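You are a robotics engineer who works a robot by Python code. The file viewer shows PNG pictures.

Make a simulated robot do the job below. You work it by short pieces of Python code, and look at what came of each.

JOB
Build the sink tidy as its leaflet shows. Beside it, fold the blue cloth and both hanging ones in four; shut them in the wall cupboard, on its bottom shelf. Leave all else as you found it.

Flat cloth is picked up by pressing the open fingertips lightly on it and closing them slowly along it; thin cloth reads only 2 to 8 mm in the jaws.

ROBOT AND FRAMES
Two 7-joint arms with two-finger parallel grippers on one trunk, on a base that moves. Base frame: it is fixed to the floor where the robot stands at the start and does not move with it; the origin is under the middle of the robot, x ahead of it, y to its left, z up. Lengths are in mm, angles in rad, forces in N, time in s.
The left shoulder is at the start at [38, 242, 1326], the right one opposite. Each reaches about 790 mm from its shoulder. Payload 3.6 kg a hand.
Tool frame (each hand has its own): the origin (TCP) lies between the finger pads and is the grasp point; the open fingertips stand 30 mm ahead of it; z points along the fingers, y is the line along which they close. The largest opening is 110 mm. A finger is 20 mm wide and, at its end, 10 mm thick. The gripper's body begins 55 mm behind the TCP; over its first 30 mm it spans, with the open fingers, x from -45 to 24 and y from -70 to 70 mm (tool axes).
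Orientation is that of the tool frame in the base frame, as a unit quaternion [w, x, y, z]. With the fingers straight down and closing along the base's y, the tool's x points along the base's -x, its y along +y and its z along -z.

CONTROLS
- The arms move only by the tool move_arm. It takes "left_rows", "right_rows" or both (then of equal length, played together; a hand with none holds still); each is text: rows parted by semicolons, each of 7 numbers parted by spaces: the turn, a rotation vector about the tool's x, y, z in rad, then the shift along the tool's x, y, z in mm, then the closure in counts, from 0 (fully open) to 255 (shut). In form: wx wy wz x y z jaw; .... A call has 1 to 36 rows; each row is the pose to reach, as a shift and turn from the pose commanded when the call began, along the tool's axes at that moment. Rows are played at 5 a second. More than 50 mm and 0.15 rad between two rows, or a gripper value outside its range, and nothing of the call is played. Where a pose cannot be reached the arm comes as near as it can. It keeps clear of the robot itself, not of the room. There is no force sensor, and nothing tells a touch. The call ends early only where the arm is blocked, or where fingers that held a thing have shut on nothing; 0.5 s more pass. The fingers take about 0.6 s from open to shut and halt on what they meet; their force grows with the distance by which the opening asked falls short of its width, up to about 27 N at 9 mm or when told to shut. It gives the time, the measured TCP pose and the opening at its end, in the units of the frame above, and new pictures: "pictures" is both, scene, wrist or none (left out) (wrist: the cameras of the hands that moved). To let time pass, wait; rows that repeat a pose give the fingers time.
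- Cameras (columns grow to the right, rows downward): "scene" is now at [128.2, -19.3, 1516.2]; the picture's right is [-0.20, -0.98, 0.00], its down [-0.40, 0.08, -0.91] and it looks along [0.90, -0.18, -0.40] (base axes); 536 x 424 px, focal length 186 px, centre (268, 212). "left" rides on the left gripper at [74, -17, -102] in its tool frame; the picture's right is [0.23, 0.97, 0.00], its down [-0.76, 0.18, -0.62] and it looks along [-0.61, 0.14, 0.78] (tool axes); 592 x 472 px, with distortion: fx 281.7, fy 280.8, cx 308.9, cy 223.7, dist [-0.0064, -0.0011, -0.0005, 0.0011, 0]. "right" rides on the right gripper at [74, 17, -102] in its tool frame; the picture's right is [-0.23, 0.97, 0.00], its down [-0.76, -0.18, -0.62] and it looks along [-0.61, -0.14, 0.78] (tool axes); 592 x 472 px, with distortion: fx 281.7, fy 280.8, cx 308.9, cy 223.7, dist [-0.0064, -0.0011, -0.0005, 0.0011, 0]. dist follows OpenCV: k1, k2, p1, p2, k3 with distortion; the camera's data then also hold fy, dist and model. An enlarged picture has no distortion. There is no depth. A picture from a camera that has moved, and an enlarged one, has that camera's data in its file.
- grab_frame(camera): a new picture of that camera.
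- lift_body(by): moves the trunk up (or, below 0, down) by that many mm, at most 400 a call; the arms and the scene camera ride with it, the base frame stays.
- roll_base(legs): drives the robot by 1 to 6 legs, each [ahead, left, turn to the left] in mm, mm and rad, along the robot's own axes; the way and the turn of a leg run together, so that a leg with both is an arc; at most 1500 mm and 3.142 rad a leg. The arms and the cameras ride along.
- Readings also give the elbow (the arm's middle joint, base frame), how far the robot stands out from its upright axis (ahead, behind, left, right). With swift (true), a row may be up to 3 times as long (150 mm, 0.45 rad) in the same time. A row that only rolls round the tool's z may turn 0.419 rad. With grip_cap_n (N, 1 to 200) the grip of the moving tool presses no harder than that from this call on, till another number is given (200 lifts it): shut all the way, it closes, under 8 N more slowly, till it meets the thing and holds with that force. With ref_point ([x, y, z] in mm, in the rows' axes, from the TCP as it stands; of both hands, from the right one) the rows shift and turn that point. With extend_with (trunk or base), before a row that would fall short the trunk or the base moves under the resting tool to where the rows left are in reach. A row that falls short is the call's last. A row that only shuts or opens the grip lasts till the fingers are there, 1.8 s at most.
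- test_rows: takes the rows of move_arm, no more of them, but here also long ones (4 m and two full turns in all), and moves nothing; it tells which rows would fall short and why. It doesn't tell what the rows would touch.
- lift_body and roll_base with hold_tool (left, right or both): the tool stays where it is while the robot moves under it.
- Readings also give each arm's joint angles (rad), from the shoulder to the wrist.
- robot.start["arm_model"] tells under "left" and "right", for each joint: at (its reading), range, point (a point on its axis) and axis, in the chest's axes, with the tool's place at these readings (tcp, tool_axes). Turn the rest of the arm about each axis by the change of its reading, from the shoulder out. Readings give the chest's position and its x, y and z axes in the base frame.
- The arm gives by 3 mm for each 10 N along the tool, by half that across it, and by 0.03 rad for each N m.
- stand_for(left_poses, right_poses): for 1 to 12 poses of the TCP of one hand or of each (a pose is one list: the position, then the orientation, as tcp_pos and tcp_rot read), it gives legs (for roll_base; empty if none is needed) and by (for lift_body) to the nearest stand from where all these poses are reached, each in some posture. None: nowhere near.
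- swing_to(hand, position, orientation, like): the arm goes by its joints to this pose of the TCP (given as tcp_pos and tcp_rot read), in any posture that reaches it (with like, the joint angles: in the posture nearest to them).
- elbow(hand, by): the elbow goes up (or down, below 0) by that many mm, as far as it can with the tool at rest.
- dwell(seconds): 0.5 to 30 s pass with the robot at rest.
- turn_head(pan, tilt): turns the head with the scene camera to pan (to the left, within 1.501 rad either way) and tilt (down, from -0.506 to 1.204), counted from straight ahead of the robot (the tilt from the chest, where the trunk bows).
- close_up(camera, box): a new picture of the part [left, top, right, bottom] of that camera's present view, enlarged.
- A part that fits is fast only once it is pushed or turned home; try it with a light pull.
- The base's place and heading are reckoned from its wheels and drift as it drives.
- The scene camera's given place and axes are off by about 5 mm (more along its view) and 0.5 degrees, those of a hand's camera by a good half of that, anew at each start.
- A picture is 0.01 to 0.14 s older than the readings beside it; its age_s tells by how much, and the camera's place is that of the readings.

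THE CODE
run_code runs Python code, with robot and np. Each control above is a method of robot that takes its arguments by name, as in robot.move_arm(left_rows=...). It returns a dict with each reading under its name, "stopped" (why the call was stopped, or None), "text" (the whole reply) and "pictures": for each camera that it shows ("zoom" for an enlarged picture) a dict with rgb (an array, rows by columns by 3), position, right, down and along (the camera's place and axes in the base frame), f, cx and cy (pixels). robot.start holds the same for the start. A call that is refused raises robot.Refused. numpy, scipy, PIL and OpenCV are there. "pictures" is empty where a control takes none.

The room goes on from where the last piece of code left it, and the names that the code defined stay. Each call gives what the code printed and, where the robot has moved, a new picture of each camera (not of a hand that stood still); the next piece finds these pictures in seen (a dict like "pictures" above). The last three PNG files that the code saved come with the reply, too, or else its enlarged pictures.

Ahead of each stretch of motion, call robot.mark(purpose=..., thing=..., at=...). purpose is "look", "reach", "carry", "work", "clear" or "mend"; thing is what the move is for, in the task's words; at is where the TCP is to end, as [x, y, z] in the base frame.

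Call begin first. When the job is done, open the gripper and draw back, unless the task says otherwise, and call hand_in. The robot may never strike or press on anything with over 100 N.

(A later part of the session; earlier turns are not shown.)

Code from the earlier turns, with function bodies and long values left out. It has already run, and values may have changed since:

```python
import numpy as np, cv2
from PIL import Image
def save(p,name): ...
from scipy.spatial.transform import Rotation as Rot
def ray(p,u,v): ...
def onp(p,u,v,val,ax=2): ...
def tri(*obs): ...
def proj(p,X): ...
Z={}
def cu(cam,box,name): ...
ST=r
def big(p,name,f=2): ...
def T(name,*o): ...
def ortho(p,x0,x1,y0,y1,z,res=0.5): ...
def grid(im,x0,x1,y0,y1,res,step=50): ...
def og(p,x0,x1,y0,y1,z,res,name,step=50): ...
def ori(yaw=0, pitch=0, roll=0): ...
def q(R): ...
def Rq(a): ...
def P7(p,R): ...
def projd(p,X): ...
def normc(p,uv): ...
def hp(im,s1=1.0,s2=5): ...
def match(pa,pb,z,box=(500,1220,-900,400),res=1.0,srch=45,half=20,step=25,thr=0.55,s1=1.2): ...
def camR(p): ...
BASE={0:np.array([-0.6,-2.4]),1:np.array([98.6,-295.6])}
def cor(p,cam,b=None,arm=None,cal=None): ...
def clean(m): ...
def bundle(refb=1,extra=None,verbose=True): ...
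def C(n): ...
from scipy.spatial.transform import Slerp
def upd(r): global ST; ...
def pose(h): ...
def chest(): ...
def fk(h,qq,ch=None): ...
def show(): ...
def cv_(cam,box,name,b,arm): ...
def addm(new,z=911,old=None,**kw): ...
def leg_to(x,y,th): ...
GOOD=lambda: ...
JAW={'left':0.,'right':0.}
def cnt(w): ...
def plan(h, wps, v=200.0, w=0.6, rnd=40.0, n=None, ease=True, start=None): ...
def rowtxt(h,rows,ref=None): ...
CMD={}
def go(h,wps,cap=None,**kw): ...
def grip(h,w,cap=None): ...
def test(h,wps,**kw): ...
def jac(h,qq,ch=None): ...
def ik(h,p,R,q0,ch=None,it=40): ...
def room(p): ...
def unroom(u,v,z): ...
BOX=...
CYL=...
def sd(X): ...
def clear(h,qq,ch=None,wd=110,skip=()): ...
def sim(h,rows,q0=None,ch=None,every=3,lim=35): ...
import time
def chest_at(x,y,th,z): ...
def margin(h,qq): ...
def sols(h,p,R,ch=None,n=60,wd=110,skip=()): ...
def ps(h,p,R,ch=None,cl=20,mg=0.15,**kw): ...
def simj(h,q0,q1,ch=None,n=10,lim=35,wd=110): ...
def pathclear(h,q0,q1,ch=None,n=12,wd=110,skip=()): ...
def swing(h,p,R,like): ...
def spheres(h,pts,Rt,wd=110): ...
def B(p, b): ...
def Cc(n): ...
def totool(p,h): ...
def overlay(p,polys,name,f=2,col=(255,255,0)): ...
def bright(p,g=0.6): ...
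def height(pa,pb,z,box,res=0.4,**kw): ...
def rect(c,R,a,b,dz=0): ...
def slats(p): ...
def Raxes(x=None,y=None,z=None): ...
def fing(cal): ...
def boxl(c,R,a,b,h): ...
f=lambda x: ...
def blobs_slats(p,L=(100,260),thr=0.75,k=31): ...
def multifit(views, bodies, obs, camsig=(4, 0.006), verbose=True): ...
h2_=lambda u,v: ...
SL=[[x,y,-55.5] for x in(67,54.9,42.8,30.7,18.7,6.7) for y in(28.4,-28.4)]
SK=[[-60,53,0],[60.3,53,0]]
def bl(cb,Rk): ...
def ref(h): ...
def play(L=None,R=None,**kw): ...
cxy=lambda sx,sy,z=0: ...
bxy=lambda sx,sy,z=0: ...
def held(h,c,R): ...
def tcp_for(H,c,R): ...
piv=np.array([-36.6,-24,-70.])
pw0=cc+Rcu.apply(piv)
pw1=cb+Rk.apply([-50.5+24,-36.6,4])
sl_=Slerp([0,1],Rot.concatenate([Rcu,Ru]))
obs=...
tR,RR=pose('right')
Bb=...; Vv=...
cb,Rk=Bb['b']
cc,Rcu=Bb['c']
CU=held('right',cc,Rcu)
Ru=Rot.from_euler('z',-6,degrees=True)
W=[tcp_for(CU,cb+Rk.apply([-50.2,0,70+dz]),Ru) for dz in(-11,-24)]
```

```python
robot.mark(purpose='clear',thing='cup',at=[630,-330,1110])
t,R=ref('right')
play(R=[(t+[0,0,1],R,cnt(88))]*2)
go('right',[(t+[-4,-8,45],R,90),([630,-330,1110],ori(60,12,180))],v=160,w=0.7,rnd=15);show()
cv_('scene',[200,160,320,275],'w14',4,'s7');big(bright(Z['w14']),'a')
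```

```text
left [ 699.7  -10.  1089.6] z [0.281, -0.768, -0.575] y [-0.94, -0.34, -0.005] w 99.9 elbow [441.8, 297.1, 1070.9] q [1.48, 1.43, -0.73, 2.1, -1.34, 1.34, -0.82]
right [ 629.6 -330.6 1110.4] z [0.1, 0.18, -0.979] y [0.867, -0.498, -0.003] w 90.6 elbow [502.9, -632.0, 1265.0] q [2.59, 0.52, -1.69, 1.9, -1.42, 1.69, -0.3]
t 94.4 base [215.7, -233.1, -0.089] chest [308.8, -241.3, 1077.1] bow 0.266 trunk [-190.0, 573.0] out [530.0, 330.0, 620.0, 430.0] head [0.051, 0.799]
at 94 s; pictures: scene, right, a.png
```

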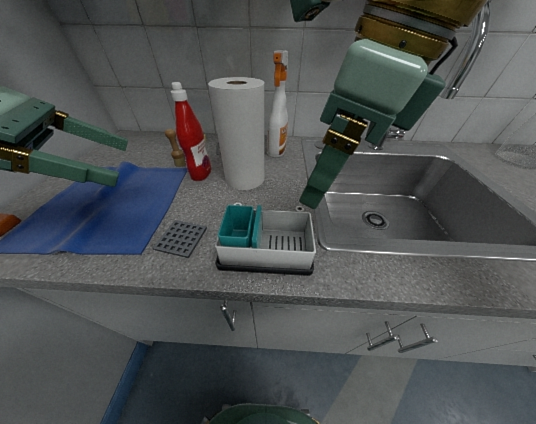

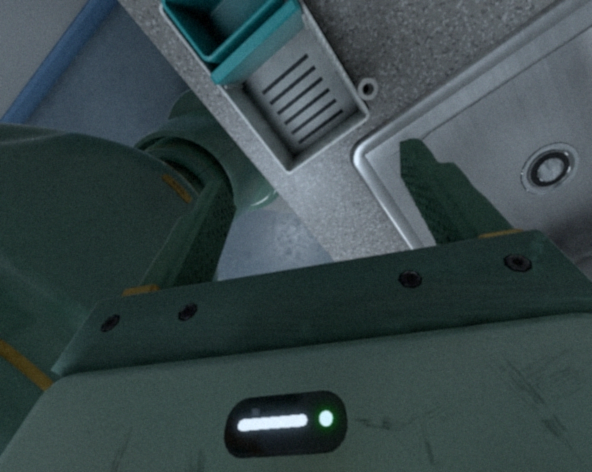

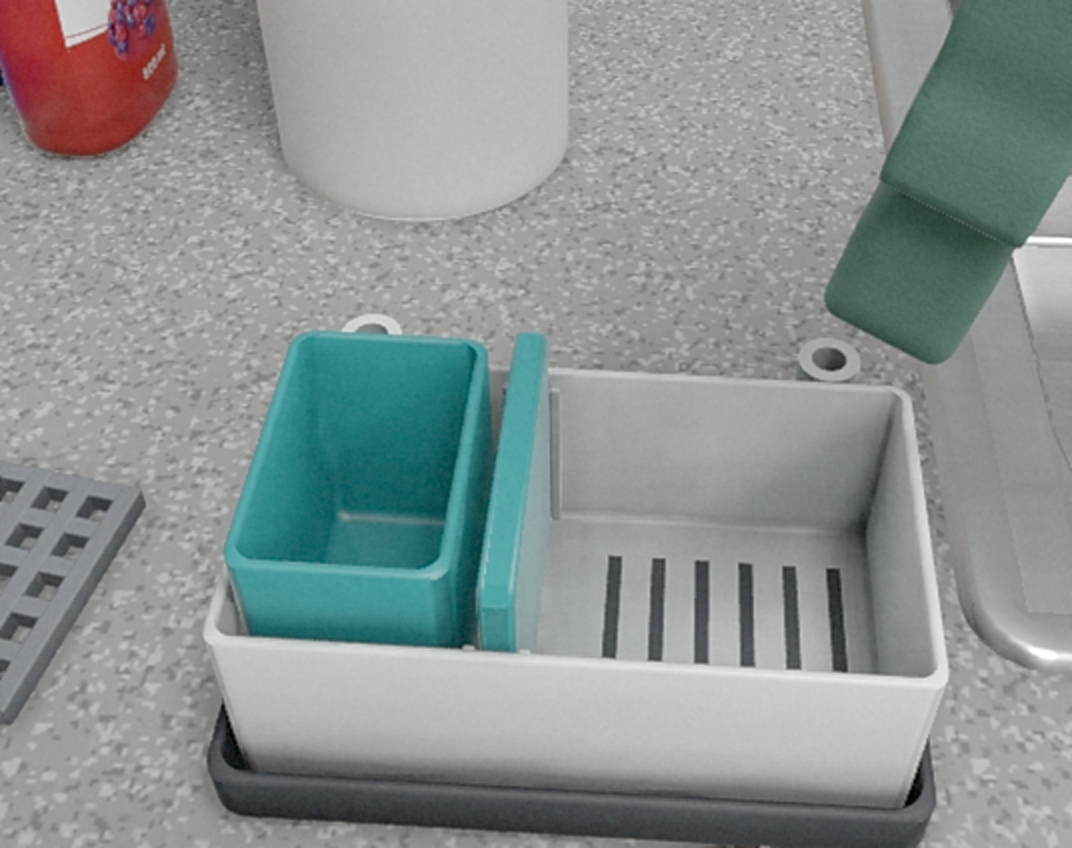

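```python
CYL.pop('cup');CYL.pop('bottle')
CYL['bneck']=([906,-79],17,1133);CYL['bsh']=([906,-79],28,1095);CYL['bA']=([890,-80],25,1060);CYL['bB']=([922,-78],25,1060)
u,v,_=room([1095,-20,0]);BOX['gsponge']=([u-53,v-42,900],[u+53,v+42,940])
def chest_at(x,y,th,z):
    bow=np.interp(z,[877,1077,1127,1327,1650],[0.53,0.267,0.208,0.0517,0.0]);off=np.interp(z,[877,1077,1127,1327,1650],[170,95,76,20,0])
    Rz=Rot.from_euler('z',th).as_matrix();return np.array([x,y,z])+Rz@np.array([off,0,0]),Rz@Rot.from_euler('y',bow).as_matrix()
Ga=np.array([1066,-102.5,939.]);res=[]
t0=time.time()
for th in(-25,-35,-45,-55):
  for v in(-160,-100,-40,20):
    for z in(1077,1127):
      b=unroom(332,v,0);ch=chest_at(b[0],b[1],np.radians(th),z)
      for nm,p,R in(('a0',Ga,ori(7.2,0,180)),('a10',Ga+[-4,0,0],ori(7.2,10,180)),('b',np.array([1104,-118,940.]),ori(-82.8,30,180))):
        for seed in([1.7,1.2,-1.0,1.2,-2.2,2.0,0],[2.1,1.1,-1.4,1.2,-2,2.0,0]):
            qq,e=ik('left',p,R,seed,ch)
            if e<3e-3:
                c=clear('left',qq,ch,30,skip=('gsponge',) if nm[0]=='a' else ());k=min(c,key=lambda k:c[k][0]);res.append((c[k][0],k,c[k][1],nm,th,v,z,np.round(qq,2).tolist(),jac('left',qq,ch)[0][3].round().tolist()))
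res.sort(key=lambda a:-a[0])
for nm in('a0','a10','b'):
    for a in [a for a in res if a[3]==nm][:7]: print(a)
print(robot.stand_for(left_poses=[P7(Ga,ori(7.2,0,180))])['text'])
```

```text
(24, 'back', 'cam', 'a0', -35, 20, 1077, [1.95, 0.67, -1.6, 1.02, -2.2, 2.04, 0.4], [876.0, 114.0, 1102.0])
(24, 'back', 'cam', 'a0', -45, -40, 1077, [1.99, 1.18, -1.6, 1.34, -2.25, 2.09, 0.37], [877.0, 114.0, 1093.0])
(24, 'back', 'cam', 'a0', -45, -40, 1127, [1.81, 1.12, -1.59, 1.26, -2.18, 1.92, 0.43], [869.0, 110.0, 1127.0])
(24, 'back', 'cam', 'a0', -45, 20, 1077, [1.97, 1.02, -1.59, 1.26, -2.24, 2.07, 0.45], [893.0, 127.0, 1096.0])
(24, 'back', 'cam', 'a0', -45, 20, 1127, [1.6, 0.95, -1.23, 1.17, -2.46, 2.11, 0.38], [882.0, 118.0, 1096.0])
(24, 'back', 'cam', 'a0', -45, 20, 1127, [1.8, 0.97, -1.59, 1.17, -2.18, 1.92, 0.49], [883.0, 122.0, 1127.0])
(24, 'back', 'cam', 'a0', -55, -40, 1127, [1.43, 1.43, -1.15, 1.41, -2.3, 2.01, 0.38], [869.0, 109.0, 1111.0])
(18, 'bsh', 'fore', 'a10', -55, 20, 1127, [1.8, 1.35, -1.59, 1.54, -2.32, 1.84, 0.69], [884.0, 144.0, 1125.0])
(17, 'bsh', 'fore', 'a10', -45, 20, 1127, [1.79, 1.03, -1.59, 1.38, -2.31, 1.84, 0.68], [880.0, 142.0, 1126.0])
(16, 'bsh', 'fore', 'a10', -45, 20, 1077, [1.96, 1.08, -1.58, 1.46, -2.35, 2.0, 0.62], [890.0, 145.0, 1094.0])
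(15, 'bsh', 'fore', 'a10', -55, 20, 1077, [1.99, 1.4, -1.58, 1.6, -2.4, 2.05, 0.58], [890.0, 143.0, 1084.0])
(15, 'bsh', 'fore', 'a10', -55, 20, 1127, [1.43, 1.34, -1.14, 1.54, -2.46, 1.97, 0.61], [884.0, 142.0, 1102.0])
(13, 'bsh', 'fore', 'a10', -45, 20, 1077, [1.72, 1.06, -1.22, 1.46, -2.6, 2.19, 0.48], [891.0, 139.0, 1061.0])
(13, 'bsh', 'fore', 'a10', -55, 20, 1077, [1.61, 1.39, -1.13, 1.6, -2.53, 2.16, 0.51], [891.0, 140.0, 1065.0])
(20, 'back', 'body', 'b', -25, 20, 1127, [1.71, 0.2, -1.15, 0.19, -1.99, 1.57, -1.55], [818.0, 69.0, 1113.0])
(20, 'back', 'body', 'b', -25, 20, 1127, [1.73, 0.2, -1.41, 0.19, -1.72, 1.54, -1.54], [818.0, 69.0, 1113.0])
(19, 'back', 'body', 'b', -25, -160, 1077, [1.84, 0.83, -1.42, 0.84, -1.74, 1.67, -1.52], [821.0, 73.0, 1076.0])
(19, 'back', 'body', 'b', -25, -160, 1127, [1.7, 0.72, -1.43, 0.64, -1.68, 1.6, -1.62], [812.0, 48.0, 1107.0])
(19, 'back', 'body', 'b', -25, -100, 1077, [1.83, 0.73, -1.41, 0.86, -1.75, 1.62, -1.39], [834.0, 104.0, 1075.0])
(19, 'back', 'body', 'b', -25, -100, 1127, [1.61, 0.6, -1.14, 0.65, -1.97, 1.65, -1.52], [820.0, 75.0, 1089.0])
(19, 'back', 'body', 'b', -25, -100, 1127, [1.7, 0.62, -1.42, 0.65, -1.7, 1.55, -1.5], [821.0, 79.0, 1105.0])
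legs: [[75.0, 150.0, 0.0], [0.0, 0.0, -1.047]]
by: 0.0
at 94 s; pictures: scene
```

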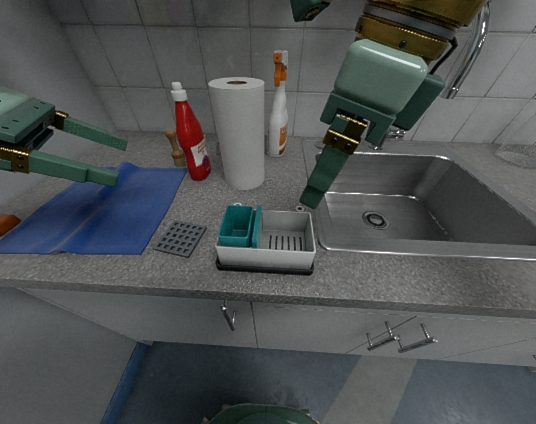

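```python
def simbase(h,qq,b0,b1,z,p,R,n=6,wd=30,lim=40,skip=()):
    for t in np.linspace(0,1,n+1)[1:]:
        b=np.array(b0)*(1-t)+np.array(b1)*t;ch=chest_at(*b,z);qq,e=ik(h,np.array(p,float),R,qq,ch)
        print(' base',np.round(b,2).tolist(),'el',jac(h,qq,ch)[0][3].round(),np.round(qq,2).tolist(),'ERR' if e>0.01 else '',{k:v for k,v in clear(h,qq,ch,wd,skip).items() if v[0]<lim})
    return qq
bA=(308,-242,-0.094);chA=chest_at(*bA,1077)
t,R=pose('left');tA=t+[92,-9,0]
H1=np.array([1030,45,1035.]);R1=ori(7.2,20,180)
qa=sim('left',plan('left',[([900,85,1065],ori(-20,35,180),40),(H1,R1,26)],start=(tA,R,JAW['left'])),None,chA,lim=40)
b=unroom(325,-55,0);bC=(b[0],b[1],np.radians(-42));print(bC)
qb=simbase('left',qa,bA,bC,1077,H1,R1)
Ra=ori(7.2,0,180);chC=chest_at(*bC,1077)
qc=sim('left',plan('left',[([1062,-30,1010],ori(7.2,5,180)),(Ga+[0,0,45],Ra),(Ga,Ra)],start=(H1,R1,cnt(26))),qb,chC,every=1,lim=40)
```

```text
0 [ 795.  -16. 1089.] el [ 534.  288. 1072.] [1.48, 1.45, -0.73, 2.1, -1.35, 1.34, -0.8]  {'wall': (31, 'upper'), 'rail': (34, 'fore')}
3 [ 831.   19. 1081.] el [ 543.  285. 1072.] [1.54, 1.42, -0.77, 2.05, -1.63, 1.44, -0.55]  {'wall': (33, 'upper'), 'rail': (31, 'fore')}
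6 [ 870.   57. 1072.] el [ 568.  276. 1072.] [1.63, 1.33, -0.84, 1.96, -1.98, 1.65, -0.34]  {'rail': (32, 'fore')}
9 [ 922.   77. 1060.] el [ 617.  249. 1077.] [1.76, 1.16, -0.98, 1.78, -2.33, 1.89, -0.21]  {}
12 [1004.   53. 1041.] el [ 695.  174. 1096.] [1.89, 0.81, -1.17, 1.32, -2.56, 2.05, -0.13]  {'brush': (26, 'finger')}
14 [1030.   45. 1035.] el [ 717.  138. 1106.] [1.93, 0.68, -1.22, 1.1, -2.6, 2.07, -0.13]  {}
(np.float64(318.6776376393125), np.float64(-84.22923048815692), np.float64(-0.7330382858376184))
 base [309.78, -215.7, -0.2] el [ 733.  166. 1100.] [1.92, 0.85, -1.21, 1.27, -2.61, 2.13, -0.06]  {}
 base [311.56, -189.41, -0.31] el [ 748.  187. 1096.] [1.91, 1.01, -1.21, 1.42, -2.62, 2.18, -0.0]  {}
 base [313.34, -163.11, -0.41] el [ 762.  204. 1093.] [1.91, 1.16, -1.2, 1.53, -2.63, 2.22, 0.04]  {}
 base [315.12, -136.82, -0.52] el [ 775.  216. 1090.] [1.91, 1.3, -1.2, 1.63, -2.64, 2.26, 0.08]  {}
 base [316.9, -110.52, -0.63] el [ 786.  226. 1088.] [1.91, 1.43, -1.19, 1.71, -2.64, 2.3, 0.1]  {}
 base [318.68, -84.23, -0.73] el [ 795.  232. 1085.] [1.92, 1.56, -1.19, 1.77, -2.65, 2.33, 0.11]  {}
0 [1033.   38. 1033.] el [ 801.  225. 1086.] [1.91, 1.53, -1.19, 1.74, -2.66, 2.35, 0.1]  {}
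1 [1042.   17. 1026.] el [ 818.  204. 1087.] [1.91, 1.45, -1.2, 1.64, -2.66, 2.39, 0.08]  {}
2 [1054.  -14. 1015.] el [ 839.  170. 1089.] [1.91, 1.32, -1.23, 1.48, -2.66, 2.45, 0.03]  {}
3 [1062.  -47. 1004.] el [ 854.  139. 1089.] [1.9, 1.21, -1.25, 1.36, -2.65, 2.46, 0.02]  {'gsponge': (34, 'finger')}
4 [1065.  -80.  992.] el [ 865.  110. 1087.] [1.87, 1.12, -1.24, 1.28, -2.63, 2.45, 0.06]  {'back': (30, 'cam'), 'gsponge': (22, 'finger'), 'bneck': (37, 'fore'), 'bsh': (35, 'fore')}
5 [1066. -101.  971.] el [ 869.   94. 1077.] [1.81, 1.06, -1.21, 1.24, -2.61, 2.4, 0.1]  {'back': (24, 'cam'), 'gsponge': (13, 'finger'), 'brush': (37, 'fore'), 'bneck': (25, 'fore'), 'bsh': (18, 'fore'), 'bB': (31, 'fore')}
6 [1066. -102.  947.] el [ 869.   96. 1064.] [1.73, 1.07, -1.17, 1.26, -2.58, 2.33, 0.15]  {'back': (24, 'cam'), 'gsponge': (11, 'finger'), 'brush': (22, 'fore'), 'bneck': (26, 'fore'), 'bsh': (15, 'fore'), 'bA': (38, 'fore'), 'bB': (20, 'fore')}
7 [1066. -102.  939.] el [ 868.   97. 1060.] [1.7, 1.07, -1.16, 1.26, -2.57, 2.31, 0.17]  {'back': (24, 'cam'), 'gsponge': (11, 'finger'), 'brush': (17, 'fore'), 'bneck': (26, 'fore'), 'bsh': (15, 'fore'), 'bA': (36, 'fore'), 'bB': (17, 'fore')}
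at 94 s; pictures: none, as the robot has not moved
```

```python
robot.mark(purpose='reach',thing='handle',at=Ga.tolist())
upd(robot.roll_base(legs=[leg_to(306,-242,-0.094)]));CMD.clear()
go('left',[([900,90,1065],ori(-20,35,180),40),(H1+[0,5,5],R1,26)],v=220,w=0.8);show()
upd(robot.turn_head(pan=0.75,tilt=0.3))
```

```text
left [1030.2   50.4 1040. ] z [0.34, 0.044, -0.939] y [0.128, -0.992, 0.0] w 26.8 elbow [711.1, 135.9, 1116.2] q [1.97, 0.68, -1.28, 1.05, -2.54, 2.03, -0.13]
right [ 717.9 -343.  1110.2] z [0.101, 0.18, -0.979] y [0.865, -0.502, -0.003] w 90.6 elbow [588.9, -643.0, 1266.0] q [2.59, 0.52, -1.69, 1.9, -1.42, 1.69, -0.3]
t 99.2 base [306.6, -241.5, -0.094] chest [397.6, -251.6, 1077.2] bow 0.266 trunk [-190.0, 573.0] out [750.0, 320.0, 480.0, 430.0] head [0.051, 0.799]
at 101 s; pictures: scene, right, left
```

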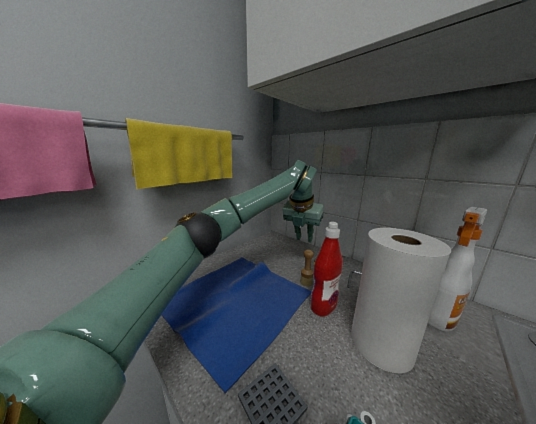

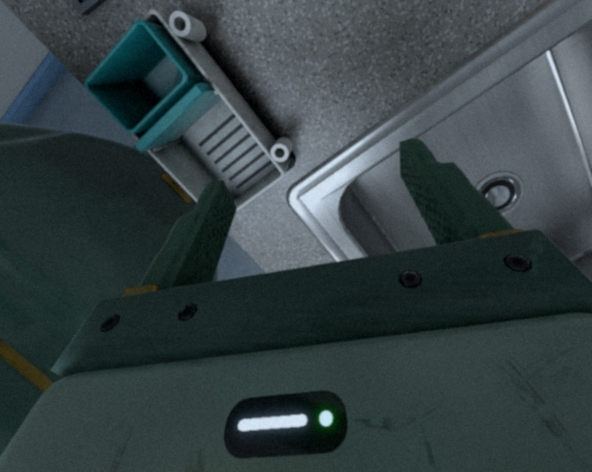

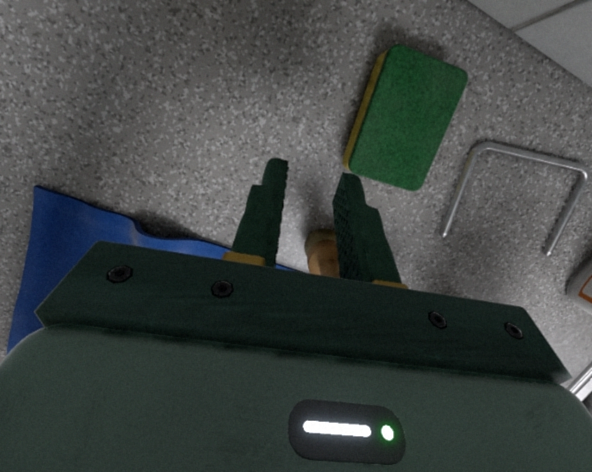

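```python
BASE[5]=np.array(ST['robot x, y, heading'][:2])
cv_('left',[420,110,592,290],'l18a',5,'L14');cv_('scene',[110,105,250,205],'x1',5,'s8');cv_('scene',[0,90,140,210],'x2',5,'s8');cv_('scene',[225,0,400,130],'x3',5,'s8')
og(Cc('l18a'),990,1150,-250,-60,912,0.2,'a',step=20)
b=unroom(322,-45,0);bC=(b[0],b[1],np.radians(-42))
upd(robot.roll_base(legs=[leg_to(*bC)],hold_tool='left'));CMD.clear();show()
BASE[6]=np.array(ST['robot x, y, heading'][:2])
```

```text
left [1028.5   55.6 1040. ] z [0.34, 0.049, -0.939] y [0.136, -0.991, -0.002] w 26.8 elbow [789.9, 237.9, 1087.2] q [2.03, 1.54, -1.29, 1.74, -2.68, 2.36, 0.09]
right [ 589.6 -402.7 1110.1] z [0.187, 0.086, -0.979] y [0.404, -0.915, -0.003] w 90.6 elbow [309.0, -570.1, 1266.1] q [2.59, 0.52, -1.69, 1.9, -1.42, 1.69, -0.3]
t 106.2 base [310.4, -77.8, -0.726] chest [383.9, -140.6, 1077.2] bow 0.266 trunk [-190.0, 573.0] out [490.0, 320.0, 630.0, 430.0] head [0.75, 0.3]
at 106 s; pictures: scene, right, left, a.png
```

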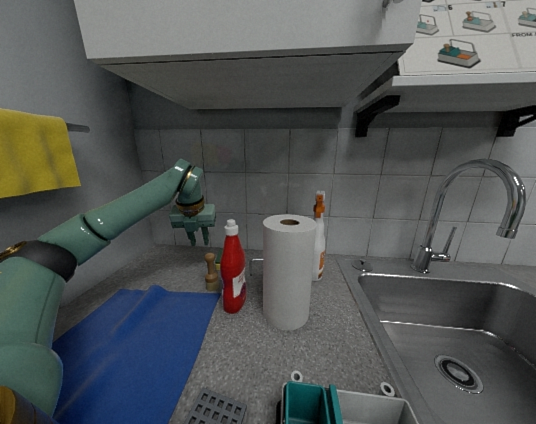

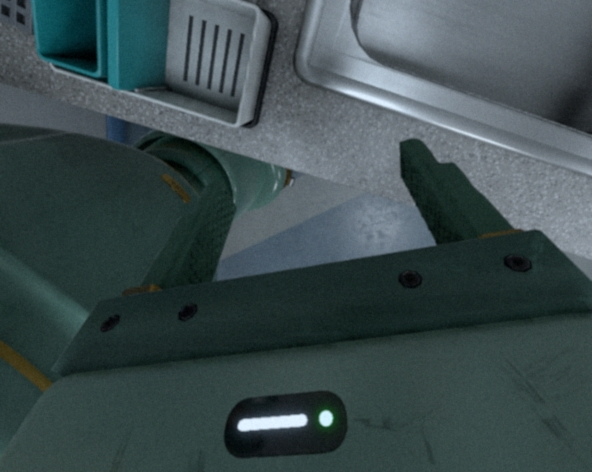

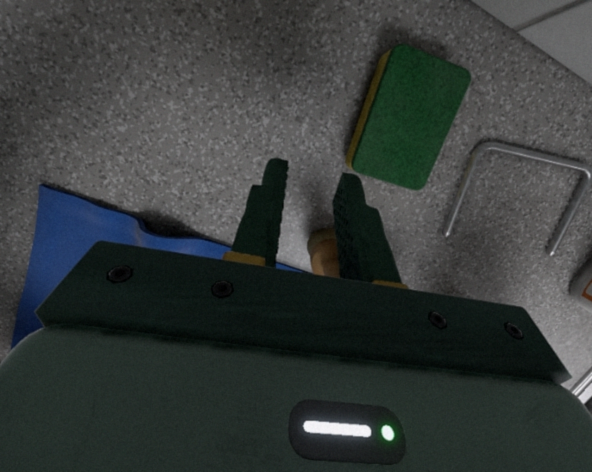

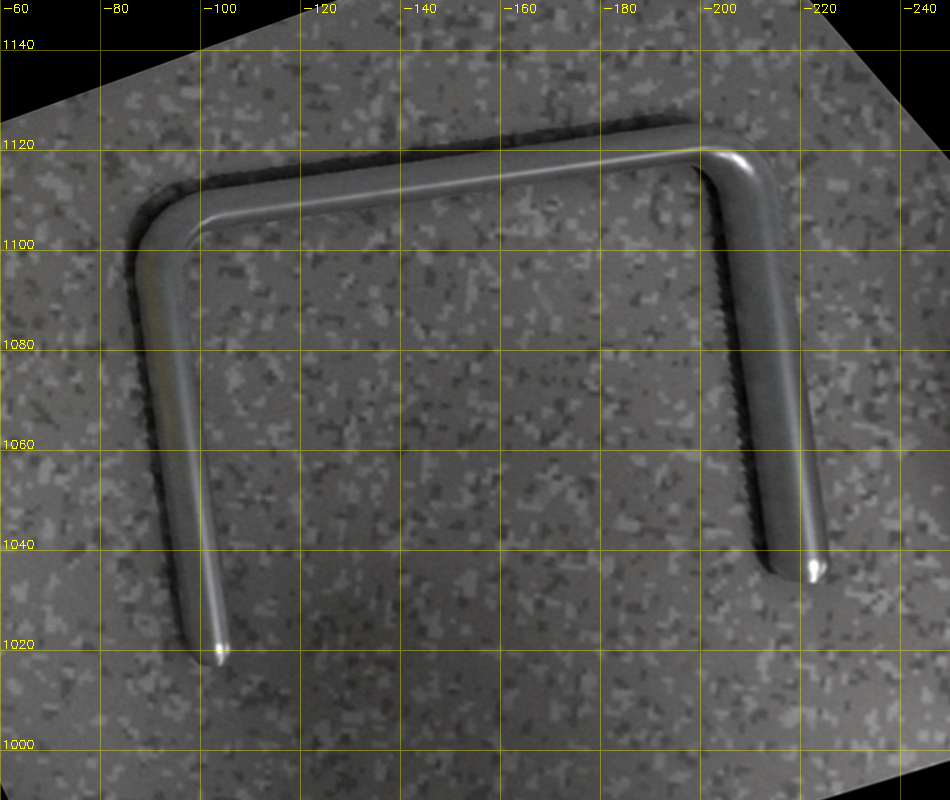

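```python
Ra=ori(7.6,0,180);Ga=np.array([1069,-91.5,939.])
W=[([1062,-20,1015],ori(7.6,6,180)),(Ga+[0,0,42],Ra)]
sim('left',plan('left',W+[(Ga,Ra)]),every=2,lim=30);test('left',W+[(Ga,Ra)])
go('left',W,v=130);show()
cv_('left',[230,60,560,290],'l19a',6,'L15');cv_('scene',[150,170,300,320],'y1',6,'s9')
og(Cc('l19a'),990,1150,-240,-50,912,0.2,'a',step=20);big(Z['y1'],'b')
```

```text
0 [1032.   49. 1038.] el [ 796.  231. 1088.] [2.02, 1.51, -1.29, 1.71, -2.67, 2.36, 0.09]  {}
2 [1054.   -4. 1020.] el [ 832.  178. 1096.] [2.0, 1.31, -1.33, 1.46, -2.63, 2.41, 0.05]  {}
4 [1067.  -68.  992.] el [ 858.  118. 1094.] [1.93, 1.1, -1.33, 1.24, -2.57, 2.38, 0.08]  {'gsponge': (22, 'finger')}
5 [1069.  -90.  970.] el [ 863.   99. 1085.] [1.87, 1.04, -1.31, 1.18, -2.54, 2.34, 0.11]  {'back': (22, 'cam'), 'gsponge': (4, 'finger'), 'bsh': (25, 'fore')}
6 [1069.  -92.  947.] el [ 863.  101. 1073.] [1.79, 1.05, -1.27, 1.2, -2.51, 2.27, 0.16]  {'back': (22, 'cam'), 'gsponge': (0, 'finger'), 'bsh': (21, 'fore'), 'bB': (27, 'fore')}
7 [1069.  -92.  939.] el [ 863.  102. 1069.] [1.77, 1.05, -1.26, 1.2, -2.51, 2.25, 0.18]  {'back': (22, 'cam'), 'gsponge': (0, 'finger'), 'brush': (25, 'fore'), 'bsh': (21, 'fore'), 'bB': (24, 'fore')}
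every row is in reach
left [1068.9  -91.8  980.8] z [-0.004, 0.004, -1.0] y [0.132, -0.991, -0.004] w 26.8 elbow [862.0, 97.9, 1099.9] q [1.97, 1.04, -1.44, 1.16, -2.45, 2.31, 0.13]
right [ 589.7 -402.7 1110.2] z [0.188, 0.084, -0.979] y [0.404, -0.915, -0.001] w 90.6 elbow [309.0, -570.1, 1265.0] q [2.6, 0.52, -1.69, 1.9, -1.42, 1.69, -0.3]
t 108.3 base [310.4, -77.9, -0.726] chest [384.1, -140.7, 1076.8] bow 0.267 trunk [-190.0, 573.0] out [640.0, 320.0, 580.0, 430.0] head [0.75, 0.3]
at 108 s; pictures: scene, left, a.png, b.png
```

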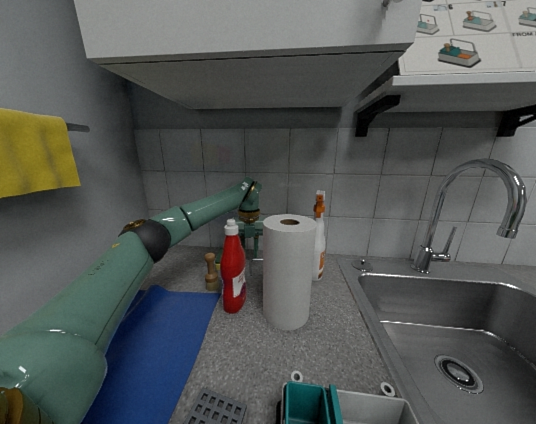

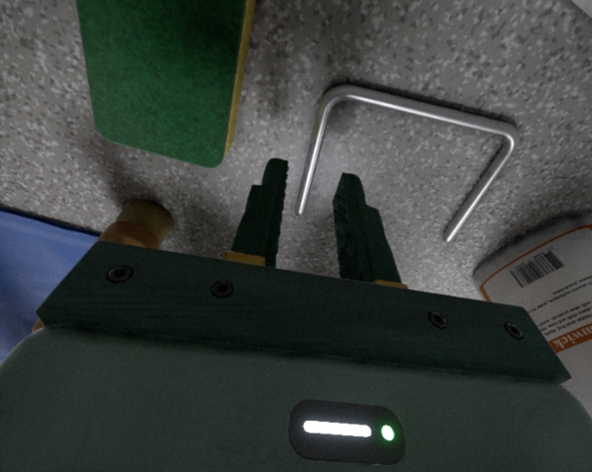

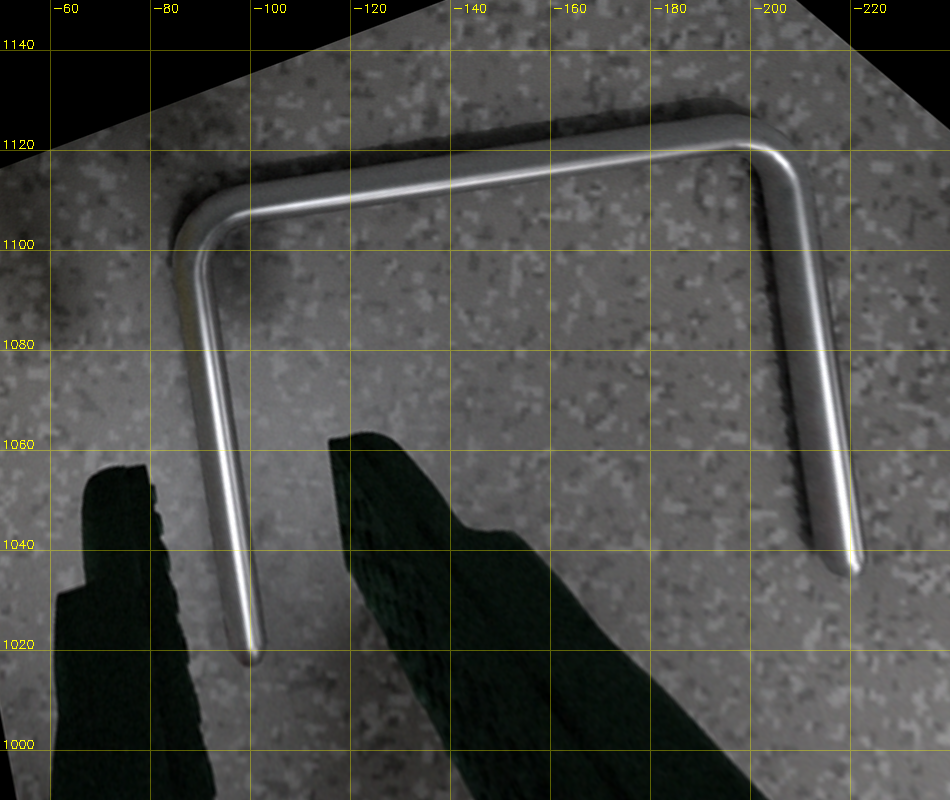

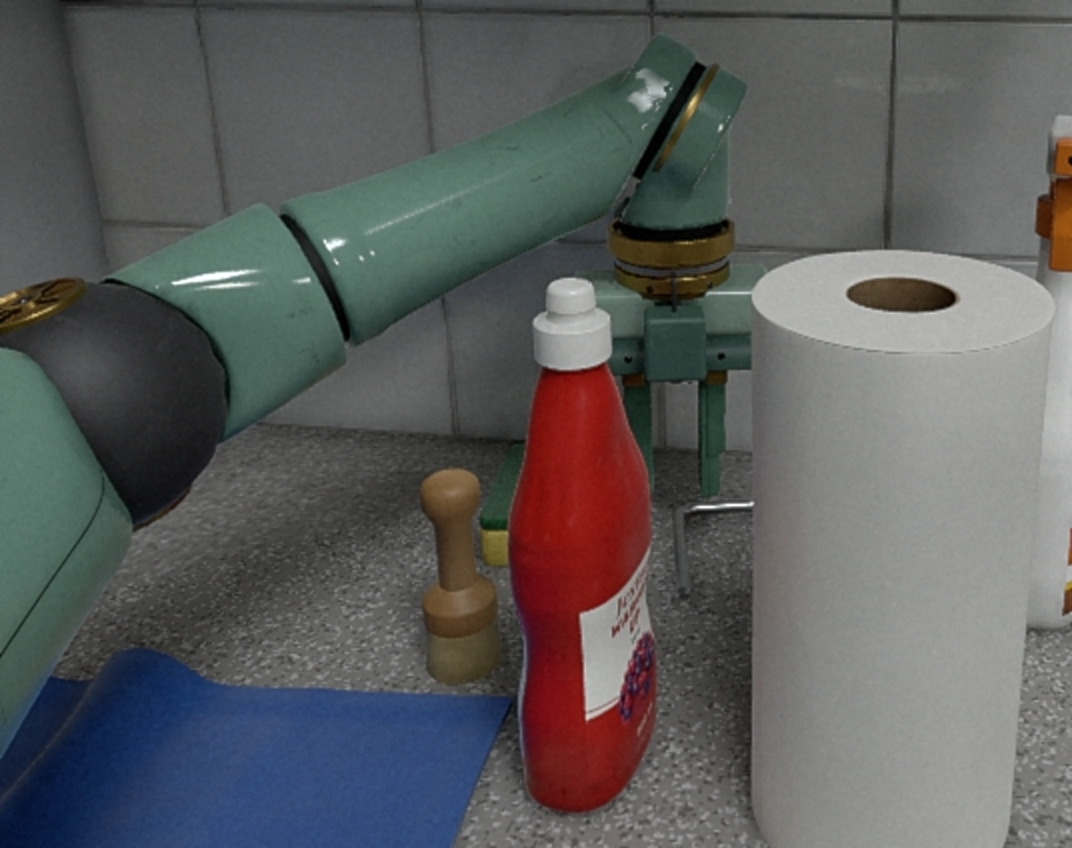

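```python
Ra=ori(8.2,0,180);Ga=np.array([1070,-92.8,938.3])
go('left',[(Ga,Ra,24)],v=70);print(pose('left')[0])
grip('left',0,cap=200);print(pose('left')[0])
tH,RH=pose('left');cv_('left',[230,40,592,290],'l20a',6,'L16')
robot.mark(purpose='carry',thing='handle',at=[1068,-90,985])
go('left',[(Ga+[-1,2,48],Ra)],v=80);show()
cv_('left',[230,40,592,290],'l20b',6,'L17')
Image.fromarray(np.hstack([Z['l20a']['rgb'],Z['l20b']['rgb']])).save('a.png')
```

```text
[1070.4  -92.8  940.1]
STOPPED: stopped in row 1 (left hand): the arm was blocked; the commanded pose is now the measured one
left width 10.6
[1069.9  -93.2  940.2]
left [1068.8  -91.8  988.1] z [0.002, 0.006, -1.0] y [0.142, -0.99, -0.006] w 6.6 elbow [862.0, 97.2, 1104.0] q [2.0, 1.03, -1.46, 1.16, -2.46, 2.33, 0.13]
right [ 589.7 -402.6 1110.1] z [0.187, 0.086, -0.979] y [0.404, -0.915, -0.003] w 90.6 elbow [309.0, -570.1, 1265.0] q [2.6, 0.52, -1.69, 1.9, -1.42, 1.69, -0.3]
t 112.1 base [310.4, -77.9, -0.726] chest [384.1, -140.7, 1076.8] bow 0.267 trunk [-190.0, 573.0] out [640.0, 320.0, 580.0, 430.0] head [0.75, 0.3]
at 112 s; pictures: scene, left, a.png
```

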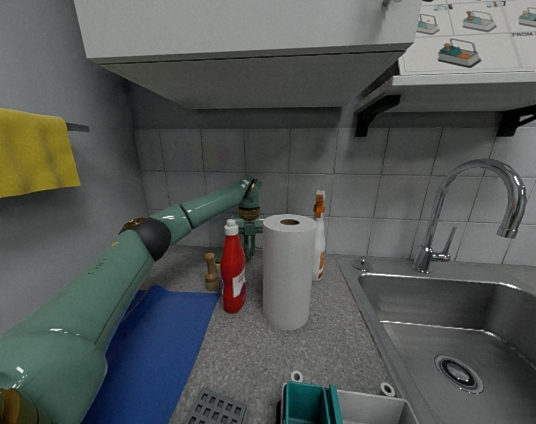

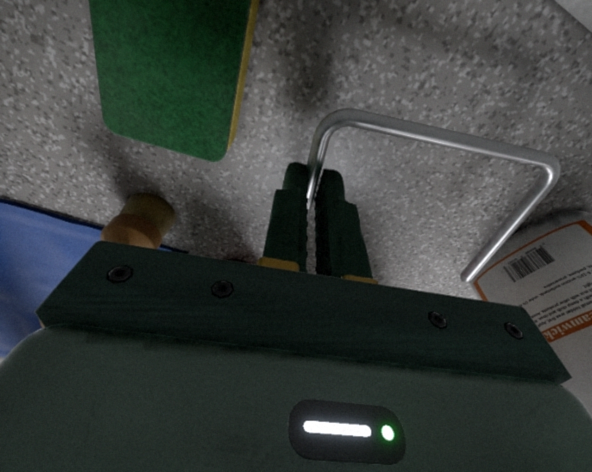

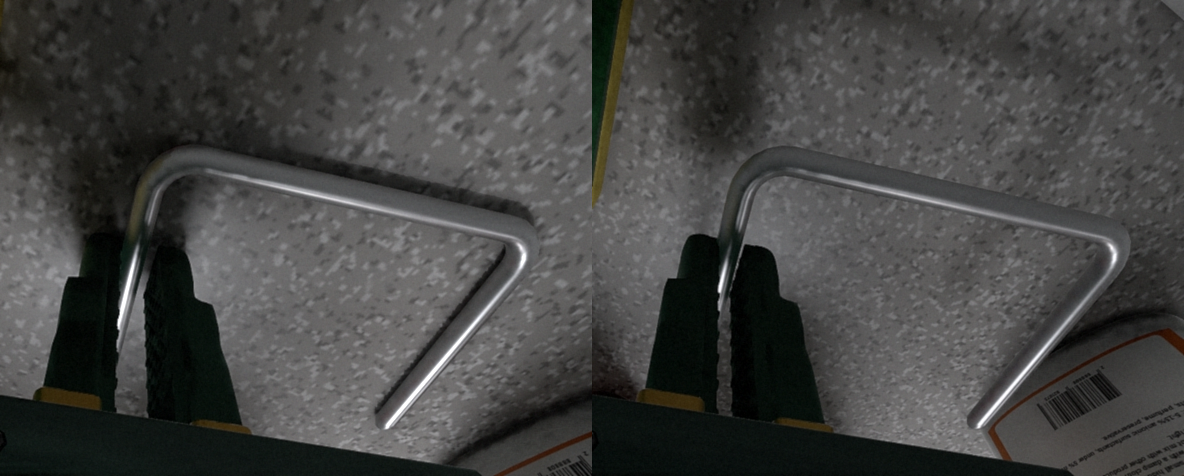

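```python
H2=np.array([1010,110,1078.]);R2=ori(8.2,15,180)
W=[([1064,-40,1040],ori(8.2,3,180)),([1050,60,1072],ori(8.2,8,180)),(H2,R2)]
qa=sim('left',plan('left',W),every=3,lim=30)
qb=simbase('left',qa,ST['robot x, y, heading'],(300,-242,-0.094),1077,H2,R2)
W2=[([900,105,1075],ori(8,25,180)),([800,70,1075],ori(-10,35,180))]
sim('left',plan('left',W2,start=(H2,R2,255)),qb,chest_at(300,-242,-0.094,1077),lim=30);
```

```text
0 [1068.  -86.  994.] el [ 861.  101. 1107.] [2.01, 1.05, -1.46, 1.17, -2.47, 2.34, 0.12]  {'back': (24, 'cam'), 'gsponge': (28, 'finger')}
3 [1060.  -11. 1049.] el [ 839.  156. 1126.] [2.24, 1.21, -1.58, 1.28, -2.58, 2.49, -0.06]  {}
6 [1030.   85. 1075.] el [ 798.  227. 1106.] [2.53, 1.48, -1.7, 1.51, -2.84, 2.68, -0.3]  {'rail': (27, 'fore')}
7 [1015.  104. 1077.] el [ 787.  242. 1092.] [2.85, 1.55, -2.08, 1.61, -2.84, 2.67, -0.3] ERR 0.178 {}
8 [1010.  110. 1078.] el [ 775.  253. 1097.] [1.11, 1.61, -0.24, 1.64, -2.84, 2.67, -0.3]  {'rail': (14, 'fore')}
 base [308.67, -105.25, -0.62] el [ 756.  249. 1119.] [-0.27, 1.69, 1.05, 1.57, -2.61, 2.45, -0.15]  {'rail': (6, 'fore')}
 base [306.93, -132.6, -0.52] el [ 736.  242. 1145.] [-0.4, 1.83, 1.07, 1.48, -2.38, 2.23, -0.05]  {'rail': (-7, 'upper')}
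 base [305.2, -159.95, -0.41] el [ 719.  227. 1164.] [-0.53, 1.96, 1.12, 1.38, -2.23, 2.09, -0.03]  {'rail': (-10, 'upper')}
 base [303.47, -187.3, -0.3] el [ 705.  206. 1177.] [-0.64, 2.11, 1.16, 1.25, -2.13, 2.0, -0.06]  {'rail': (5, 'upper')}
 base [301.73, -214.65, -0.2] el [ 693.  179. 1184.] [-0.73, 2.27, 1.21, 1.08, -2.05, 1.93, -0.13]  {'rail': (33, 'upper')}
 base [300.0, -242.0, -0.09] el [ 685.  141. 1186.] [-0.81, 2.46, 1.24, 0.86, -1.98, 1.9, -0.24]  {}
0 [1001.  110. 1078.] el [ 675.  156. 1186.] [-0.79, 2.4, 1.24, 0.97, -2.0, 1.88, -0.18]  {}
2 [ 934.  106. 1076.] el [ 616.  224. 1174.] [-0.68, 2.12, 1.26, 1.51, -2.1, 1.84, 0.11]  {'rail': (-3, 'upper')}
3 [ 897.  102. 1075.] el [ 587.  247. 1162.] [-0.63, 2.0, 1.27, 1.74, -2.15, 1.85, 0.2]  {'rail': (-16, 'upper')}
4 [ 864.   92. 1075.] el [ 562.  265. 1147.] [-0.59, 1.89, 1.29, 1.93, -2.15, 1.83, 0.2]  {'rail': (-13, 'upper')}
5 [ 831.   81. 1075.] el [ 538.  278. 1132.] [-0.56, 1.79, 1.32, 2.09, -2.14, 1.81, 0.18]  {'rail': (-1, 'upper')}
6 [ 808.   73. 1075.] el [ 522.  286. 1119.] [-0.53, 1.72, 1.34, 2.19, -2.12, 1.8, 0.16]  {'rail': (6, 'fore')}
7 [ 800.   70. 1075.] el [ 517.  288. 1115.] [-0.53, 1.7, 1.35, 2.23, -2.11, 1.79, 0.15]  {'rail': (9, 'fore')}
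at 112 s; pictures: none, as the robot has not moved
```

```python
H2=np.array([1055,50,1025.]);R2=ori(8.2,22,180)
W=[([1064,-30,1008],ori(8.2,8,180)),(H2,R2)]
qa=sim('left',plan('left',W),every=3,lim=30)
qb=simbase('left',qa,ST['robot x, y, heading'],(302,-242,-0.094),1077,H2,R2,n=4)
W2=[([1030,150,1025],ori(8.2,30,180)),([900,135,1025],ori(5,35,180)),([790,70,1040],ori(-15,42,180))]
sim('left',plan('left',W2,start=(H2,R2,255)),qb,chest_at(302,-242,-0.094,1077),lim=30);
```

```text
0 [1068.  -83.  991.] el [ 860.  106. 1104.] [2.0, 1.06, -1.45, 1.19, -2.47, 2.32, 0.14]  {'back': (26, 'cam'), 'gsponge': (24, 'finger')}
3 [1059.   15. 1018.] el [ 819.  201. 1095.] [2.07, 1.39, -1.43, 1.56, -2.58, 2.25, 0.17]  {}
5 [1055.   50. 1025.] el [ 798.  230. 1088.] [2.08, 1.51, -1.41, 1.67, -2.62, 2.19, 0.18]  {}
 base [308.3, -118.93, -0.57] el [ 779.  217. 1099.] [2.06, 1.32, -1.43, 1.56, -2.55, 2.09, 0.17]  {}
 base [306.2, -159.95, -0.41] el [ 760.  197. 1107.] [2.03, 1.11, -1.42, 1.41, -2.49, 2.01, 0.14]  {}
 base [304.1, -200.98, -0.25] el [ 740.  167. 1113.] [2.01, 0.88, -1.41, 1.21, -2.45, 1.93, 0.06]  {}
 base [302.0, -242.0, -0.09] el [ 718.  119. 1120.] [2.0, 0.62, -1.4, 0.92, -2.41, 1.85, -0.07]  {}
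0 [1053.   58. 1025.] el [ 715.  128. 1119.] [1.99, 0.65, -1.39, 0.95, -2.41, 1.84, -0.07]  {}
3 [1020.  141. 1025.] el [ 662.  206. 1099.] [1.93, 0.95, -1.33, 1.26, -2.41, 1.73, -0.02]  {}
6 [ 916.  135. 1025.] el [ 577.  269. 1086.] [1.89, 1.29, -1.27, 1.84, -2.4, 1.74, 0.17]  {}
9 [ 819.   87. 1036.] el [ 500.  295. 1084.] [1.87, 1.55, -1.19, 2.27, -2.19, 1.59, 0.2]  {'wall': (27, 'upper')}
11 [ 790.   70. 1040.] el [ 478.  299. 1084.] [1.89, 1.62, -1.17, 2.38, -2.11, 1.53, 0.19]  {'wall': (25, 'upper')}
at 112 s; pictures: none, as the robot has not moved
```

```python
robot.mark(purpose='carry',thing='handle',at=[700,-170,1110])
go('left',W,v=170)
upd(robot.roll_base(legs=[leg_to(302,-242,-0.094)],hold_tool='left'));CMD.clear();show()
go('left',[([1030,152,1025],ori(8.2,30,180)),([900,140,1025],ori(5,35,180)),([800,95,1040],ori(-10,42,180))],v=200);show()
upd(robot.roll_base(legs=[leg_to(212,-235,-0.09)]));CMD.clear()
upd(robot.turn_head(pan=0.05,tilt=0.7));show()
BASE[7]=np.array(ST['robot x, y, heading'][:2])
cv_('left',[230,40,592,330],'l21a',7,'L18');big(Z['l21a'],'a')
```

```text
left [1058.7   41.8 1027.5] z [0.372, 0.054, -0.927] y [0.133, -0.991, -0.005] w 6.6 elbow [724.2, 118.1, 1118.0] q [1.99, 0.62, -1.36, 0.94, -2.45, 1.88, -0.08]
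right [ 719.4 -344.6 1109.8] z [0.102, 0.179, -0.979] y [0.861, -0.508, -0.004] w 90.6 elbow [588.1, -643.9, 1264.9] q [2.6, 0.52, -1.69, 1.9, -1.42, 1.69, -0.3]
t 119.8 base [307.9, -241.5, -0.103] chest [399.6, -251.1, 1076.7] bow 0.267 trunk [-190.0, 573.0] out [770.0, 320.0, 470.0, 430.0] head [0.75, 0.3]
left [ 798.8   95.6 1040.2] z [0.66, -0.118, -0.742] y [-0.175, -0.985, 0.001] w 6.6 elbow [469.2, 300.0, 1085.0] q [1.82, 1.67, -1.11, 2.35, -2.13, 1.53, 0.2]
right [ 719.  -344.3 1110. ] z [0.102, 0.179, -0.979] y [0.861, -0.508, -0.004] w 90.6 elbow [588.1, -643.9, 1264.9] q [2.6, 0.52, -1.69, 1.9, -1.42, 1.69, -0.3]
t 122.3 base [307.9, -241.5, -0.103] chest [399.2, -250.8, 1076.8] bow 0.267 trunk [-190.0, 573.0] out [480.0, 320.0, 620.0, 430.0] head [0.75, 0.3]
left [ 699.9  107.8 1039.7] z [0.66, -0.108, -0.743] y [-0.162, -0.987, -0.0] w 6.6 elbow [368.0, 308.0, 1085.0] q [1.82, 1.67, -1.11, 2.35, -2.14, 1.53, 0.2]
right [ 624.8 -332.7 1110.1] z [0.1, 0.18, -0.979] y [0.867, -0.498, -0.003] w 90.6 elbow [498.1, -634.0, 1265.1] q [2.6, 0.52, -1.69, 1.9, -1.42, 1.69, -0.3]
t 125.4 base [207.6, -236.9, -0.092] chest [304.2, -243.4, 1077.0] bow 0.267 trunk [-190.0, 573.0] out [480.0, 330.0, 620.0, 430.0] head [0.051, 0.702]
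at 125 s; pictures: scene, right, left, a.png
```

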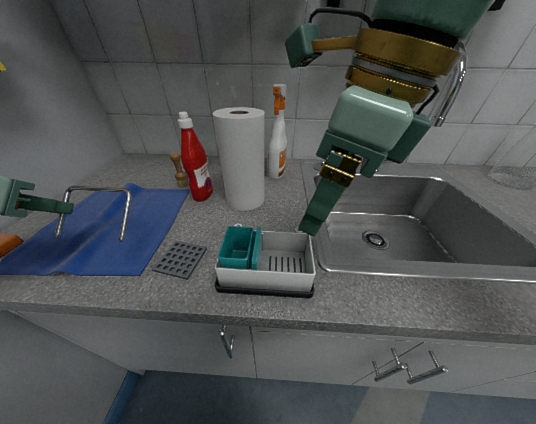

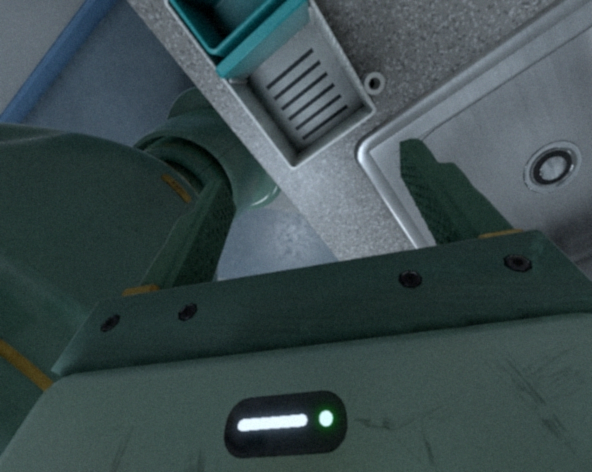

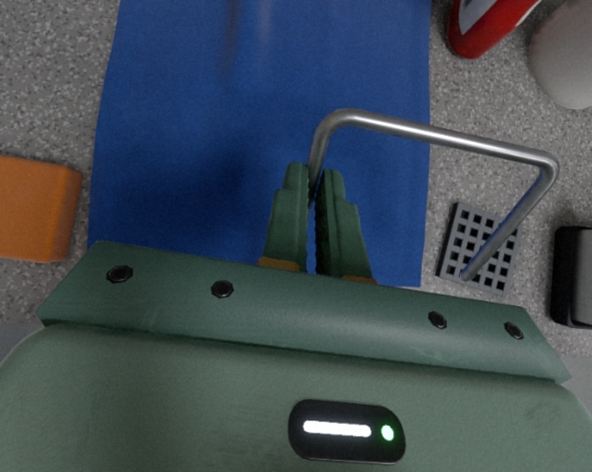

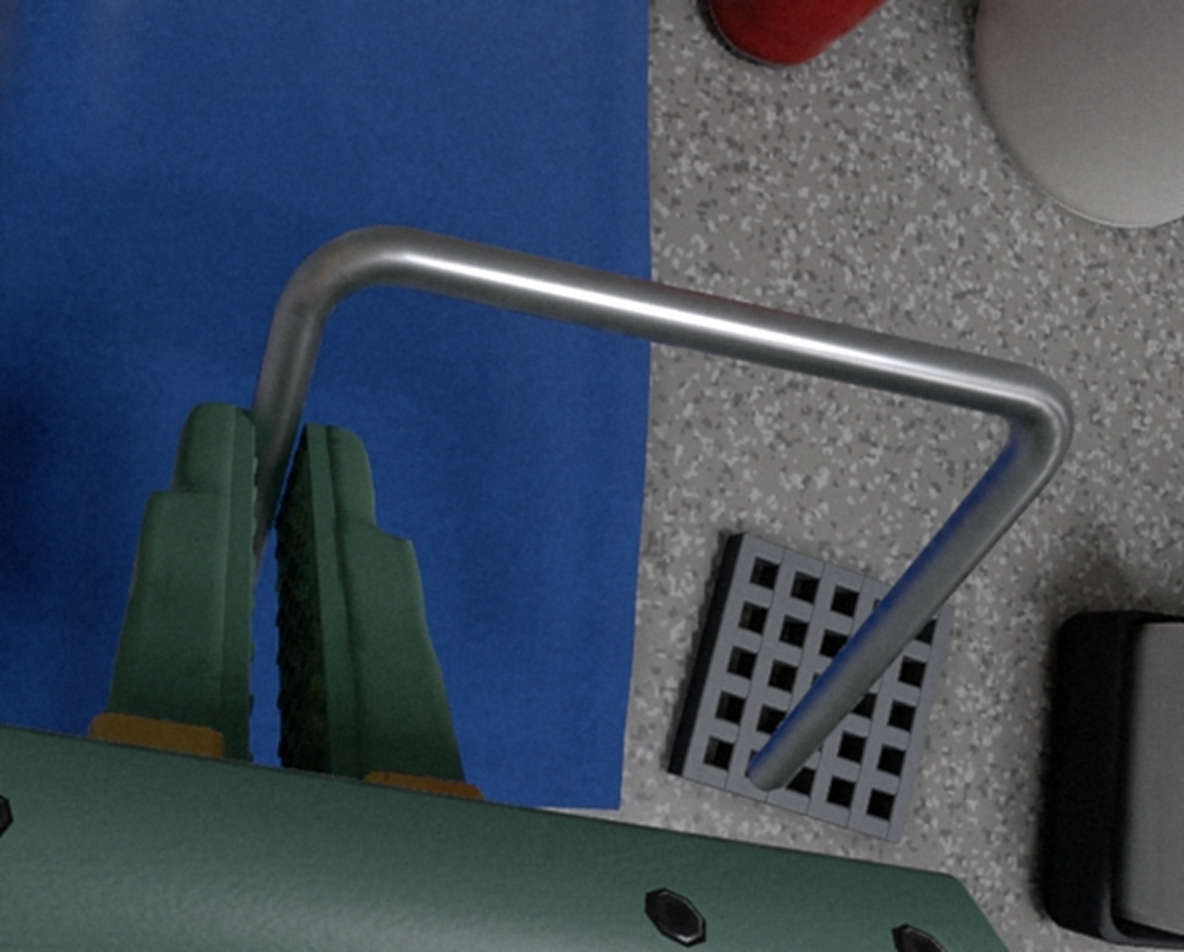

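```python
Rl=ori(-58,88,180);pl=np.array([735,-150,1095.])
HB=np.array([38,60,27.]);bar=pl+Rl.apply(HB);Rr=ori(32,0,180);prp=bar+[0,0,65]
print(bar)
WL=[([715,0,1075],ori(-35,62,180)),(pl,Rl)]
sim('left',plan('left',WL));test('left',WL)
WR=[(prp+[-20,-60,-10],ori(42,6,180),40),(prp,Rr,40)]
sim('right',plan('right',WR));test('right',WR);
```

```text
[ 699.1 -205.8 1132. ]
0 [ 701.  102. 1041.] el [ 369.  308. 1085.] [1.82, 1.67, -1.11, 2.35, -2.12, 1.5, 0.21]  {'wall': (26, 'upper'), 'rail': (34, 'fore')}
3 [ 709.   41. 1062.] el [ 379.  307. 1084.] [1.84, 1.64, -1.15, 2.4, -2.0, 1.17, 0.22]  {'wall': (26, 'upper')}
6 [ 720.  -34. 1079.] el [ 413.  302. 1081.] [1.81, 1.53, -1.21, 2.42, -1.97, 0.78, 0.29]  {'wall': (28, 'upper')}
9 [ 731. -121. 1091.] el [ 479.  279. 1065.] [1.69, 1.31, -1.24, 2.37, -2.23, 0.41, 0.57]  {}
11 [ 735. -150. 1095.] el [ 504.  265. 1052.] [1.62, 1.21, -1.21, 2.33, -2.35, 0.32, 0.66]  {}
every row is in reach
0 [ 629. -328. 1116.] el [ 500. -626. 1270.] [2.6, 0.49, -1.7, 1.86, -1.42, 1.71, -0.29]  {}
3 [ 676. -267. 1180.] el [ 508. -519. 1305.] [2.7, 0.14, -1.78, 1.32, -1.41, 1.97, -0.33]  {}
6 [ 699. -206. 1197.] el [ 511. -403. 1290.] [2.7, -0.24, -1.95, 0.75, -1.44, 2.31, -0.54]  {}
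every row is in reach
at 125 s; pictures: scene
```

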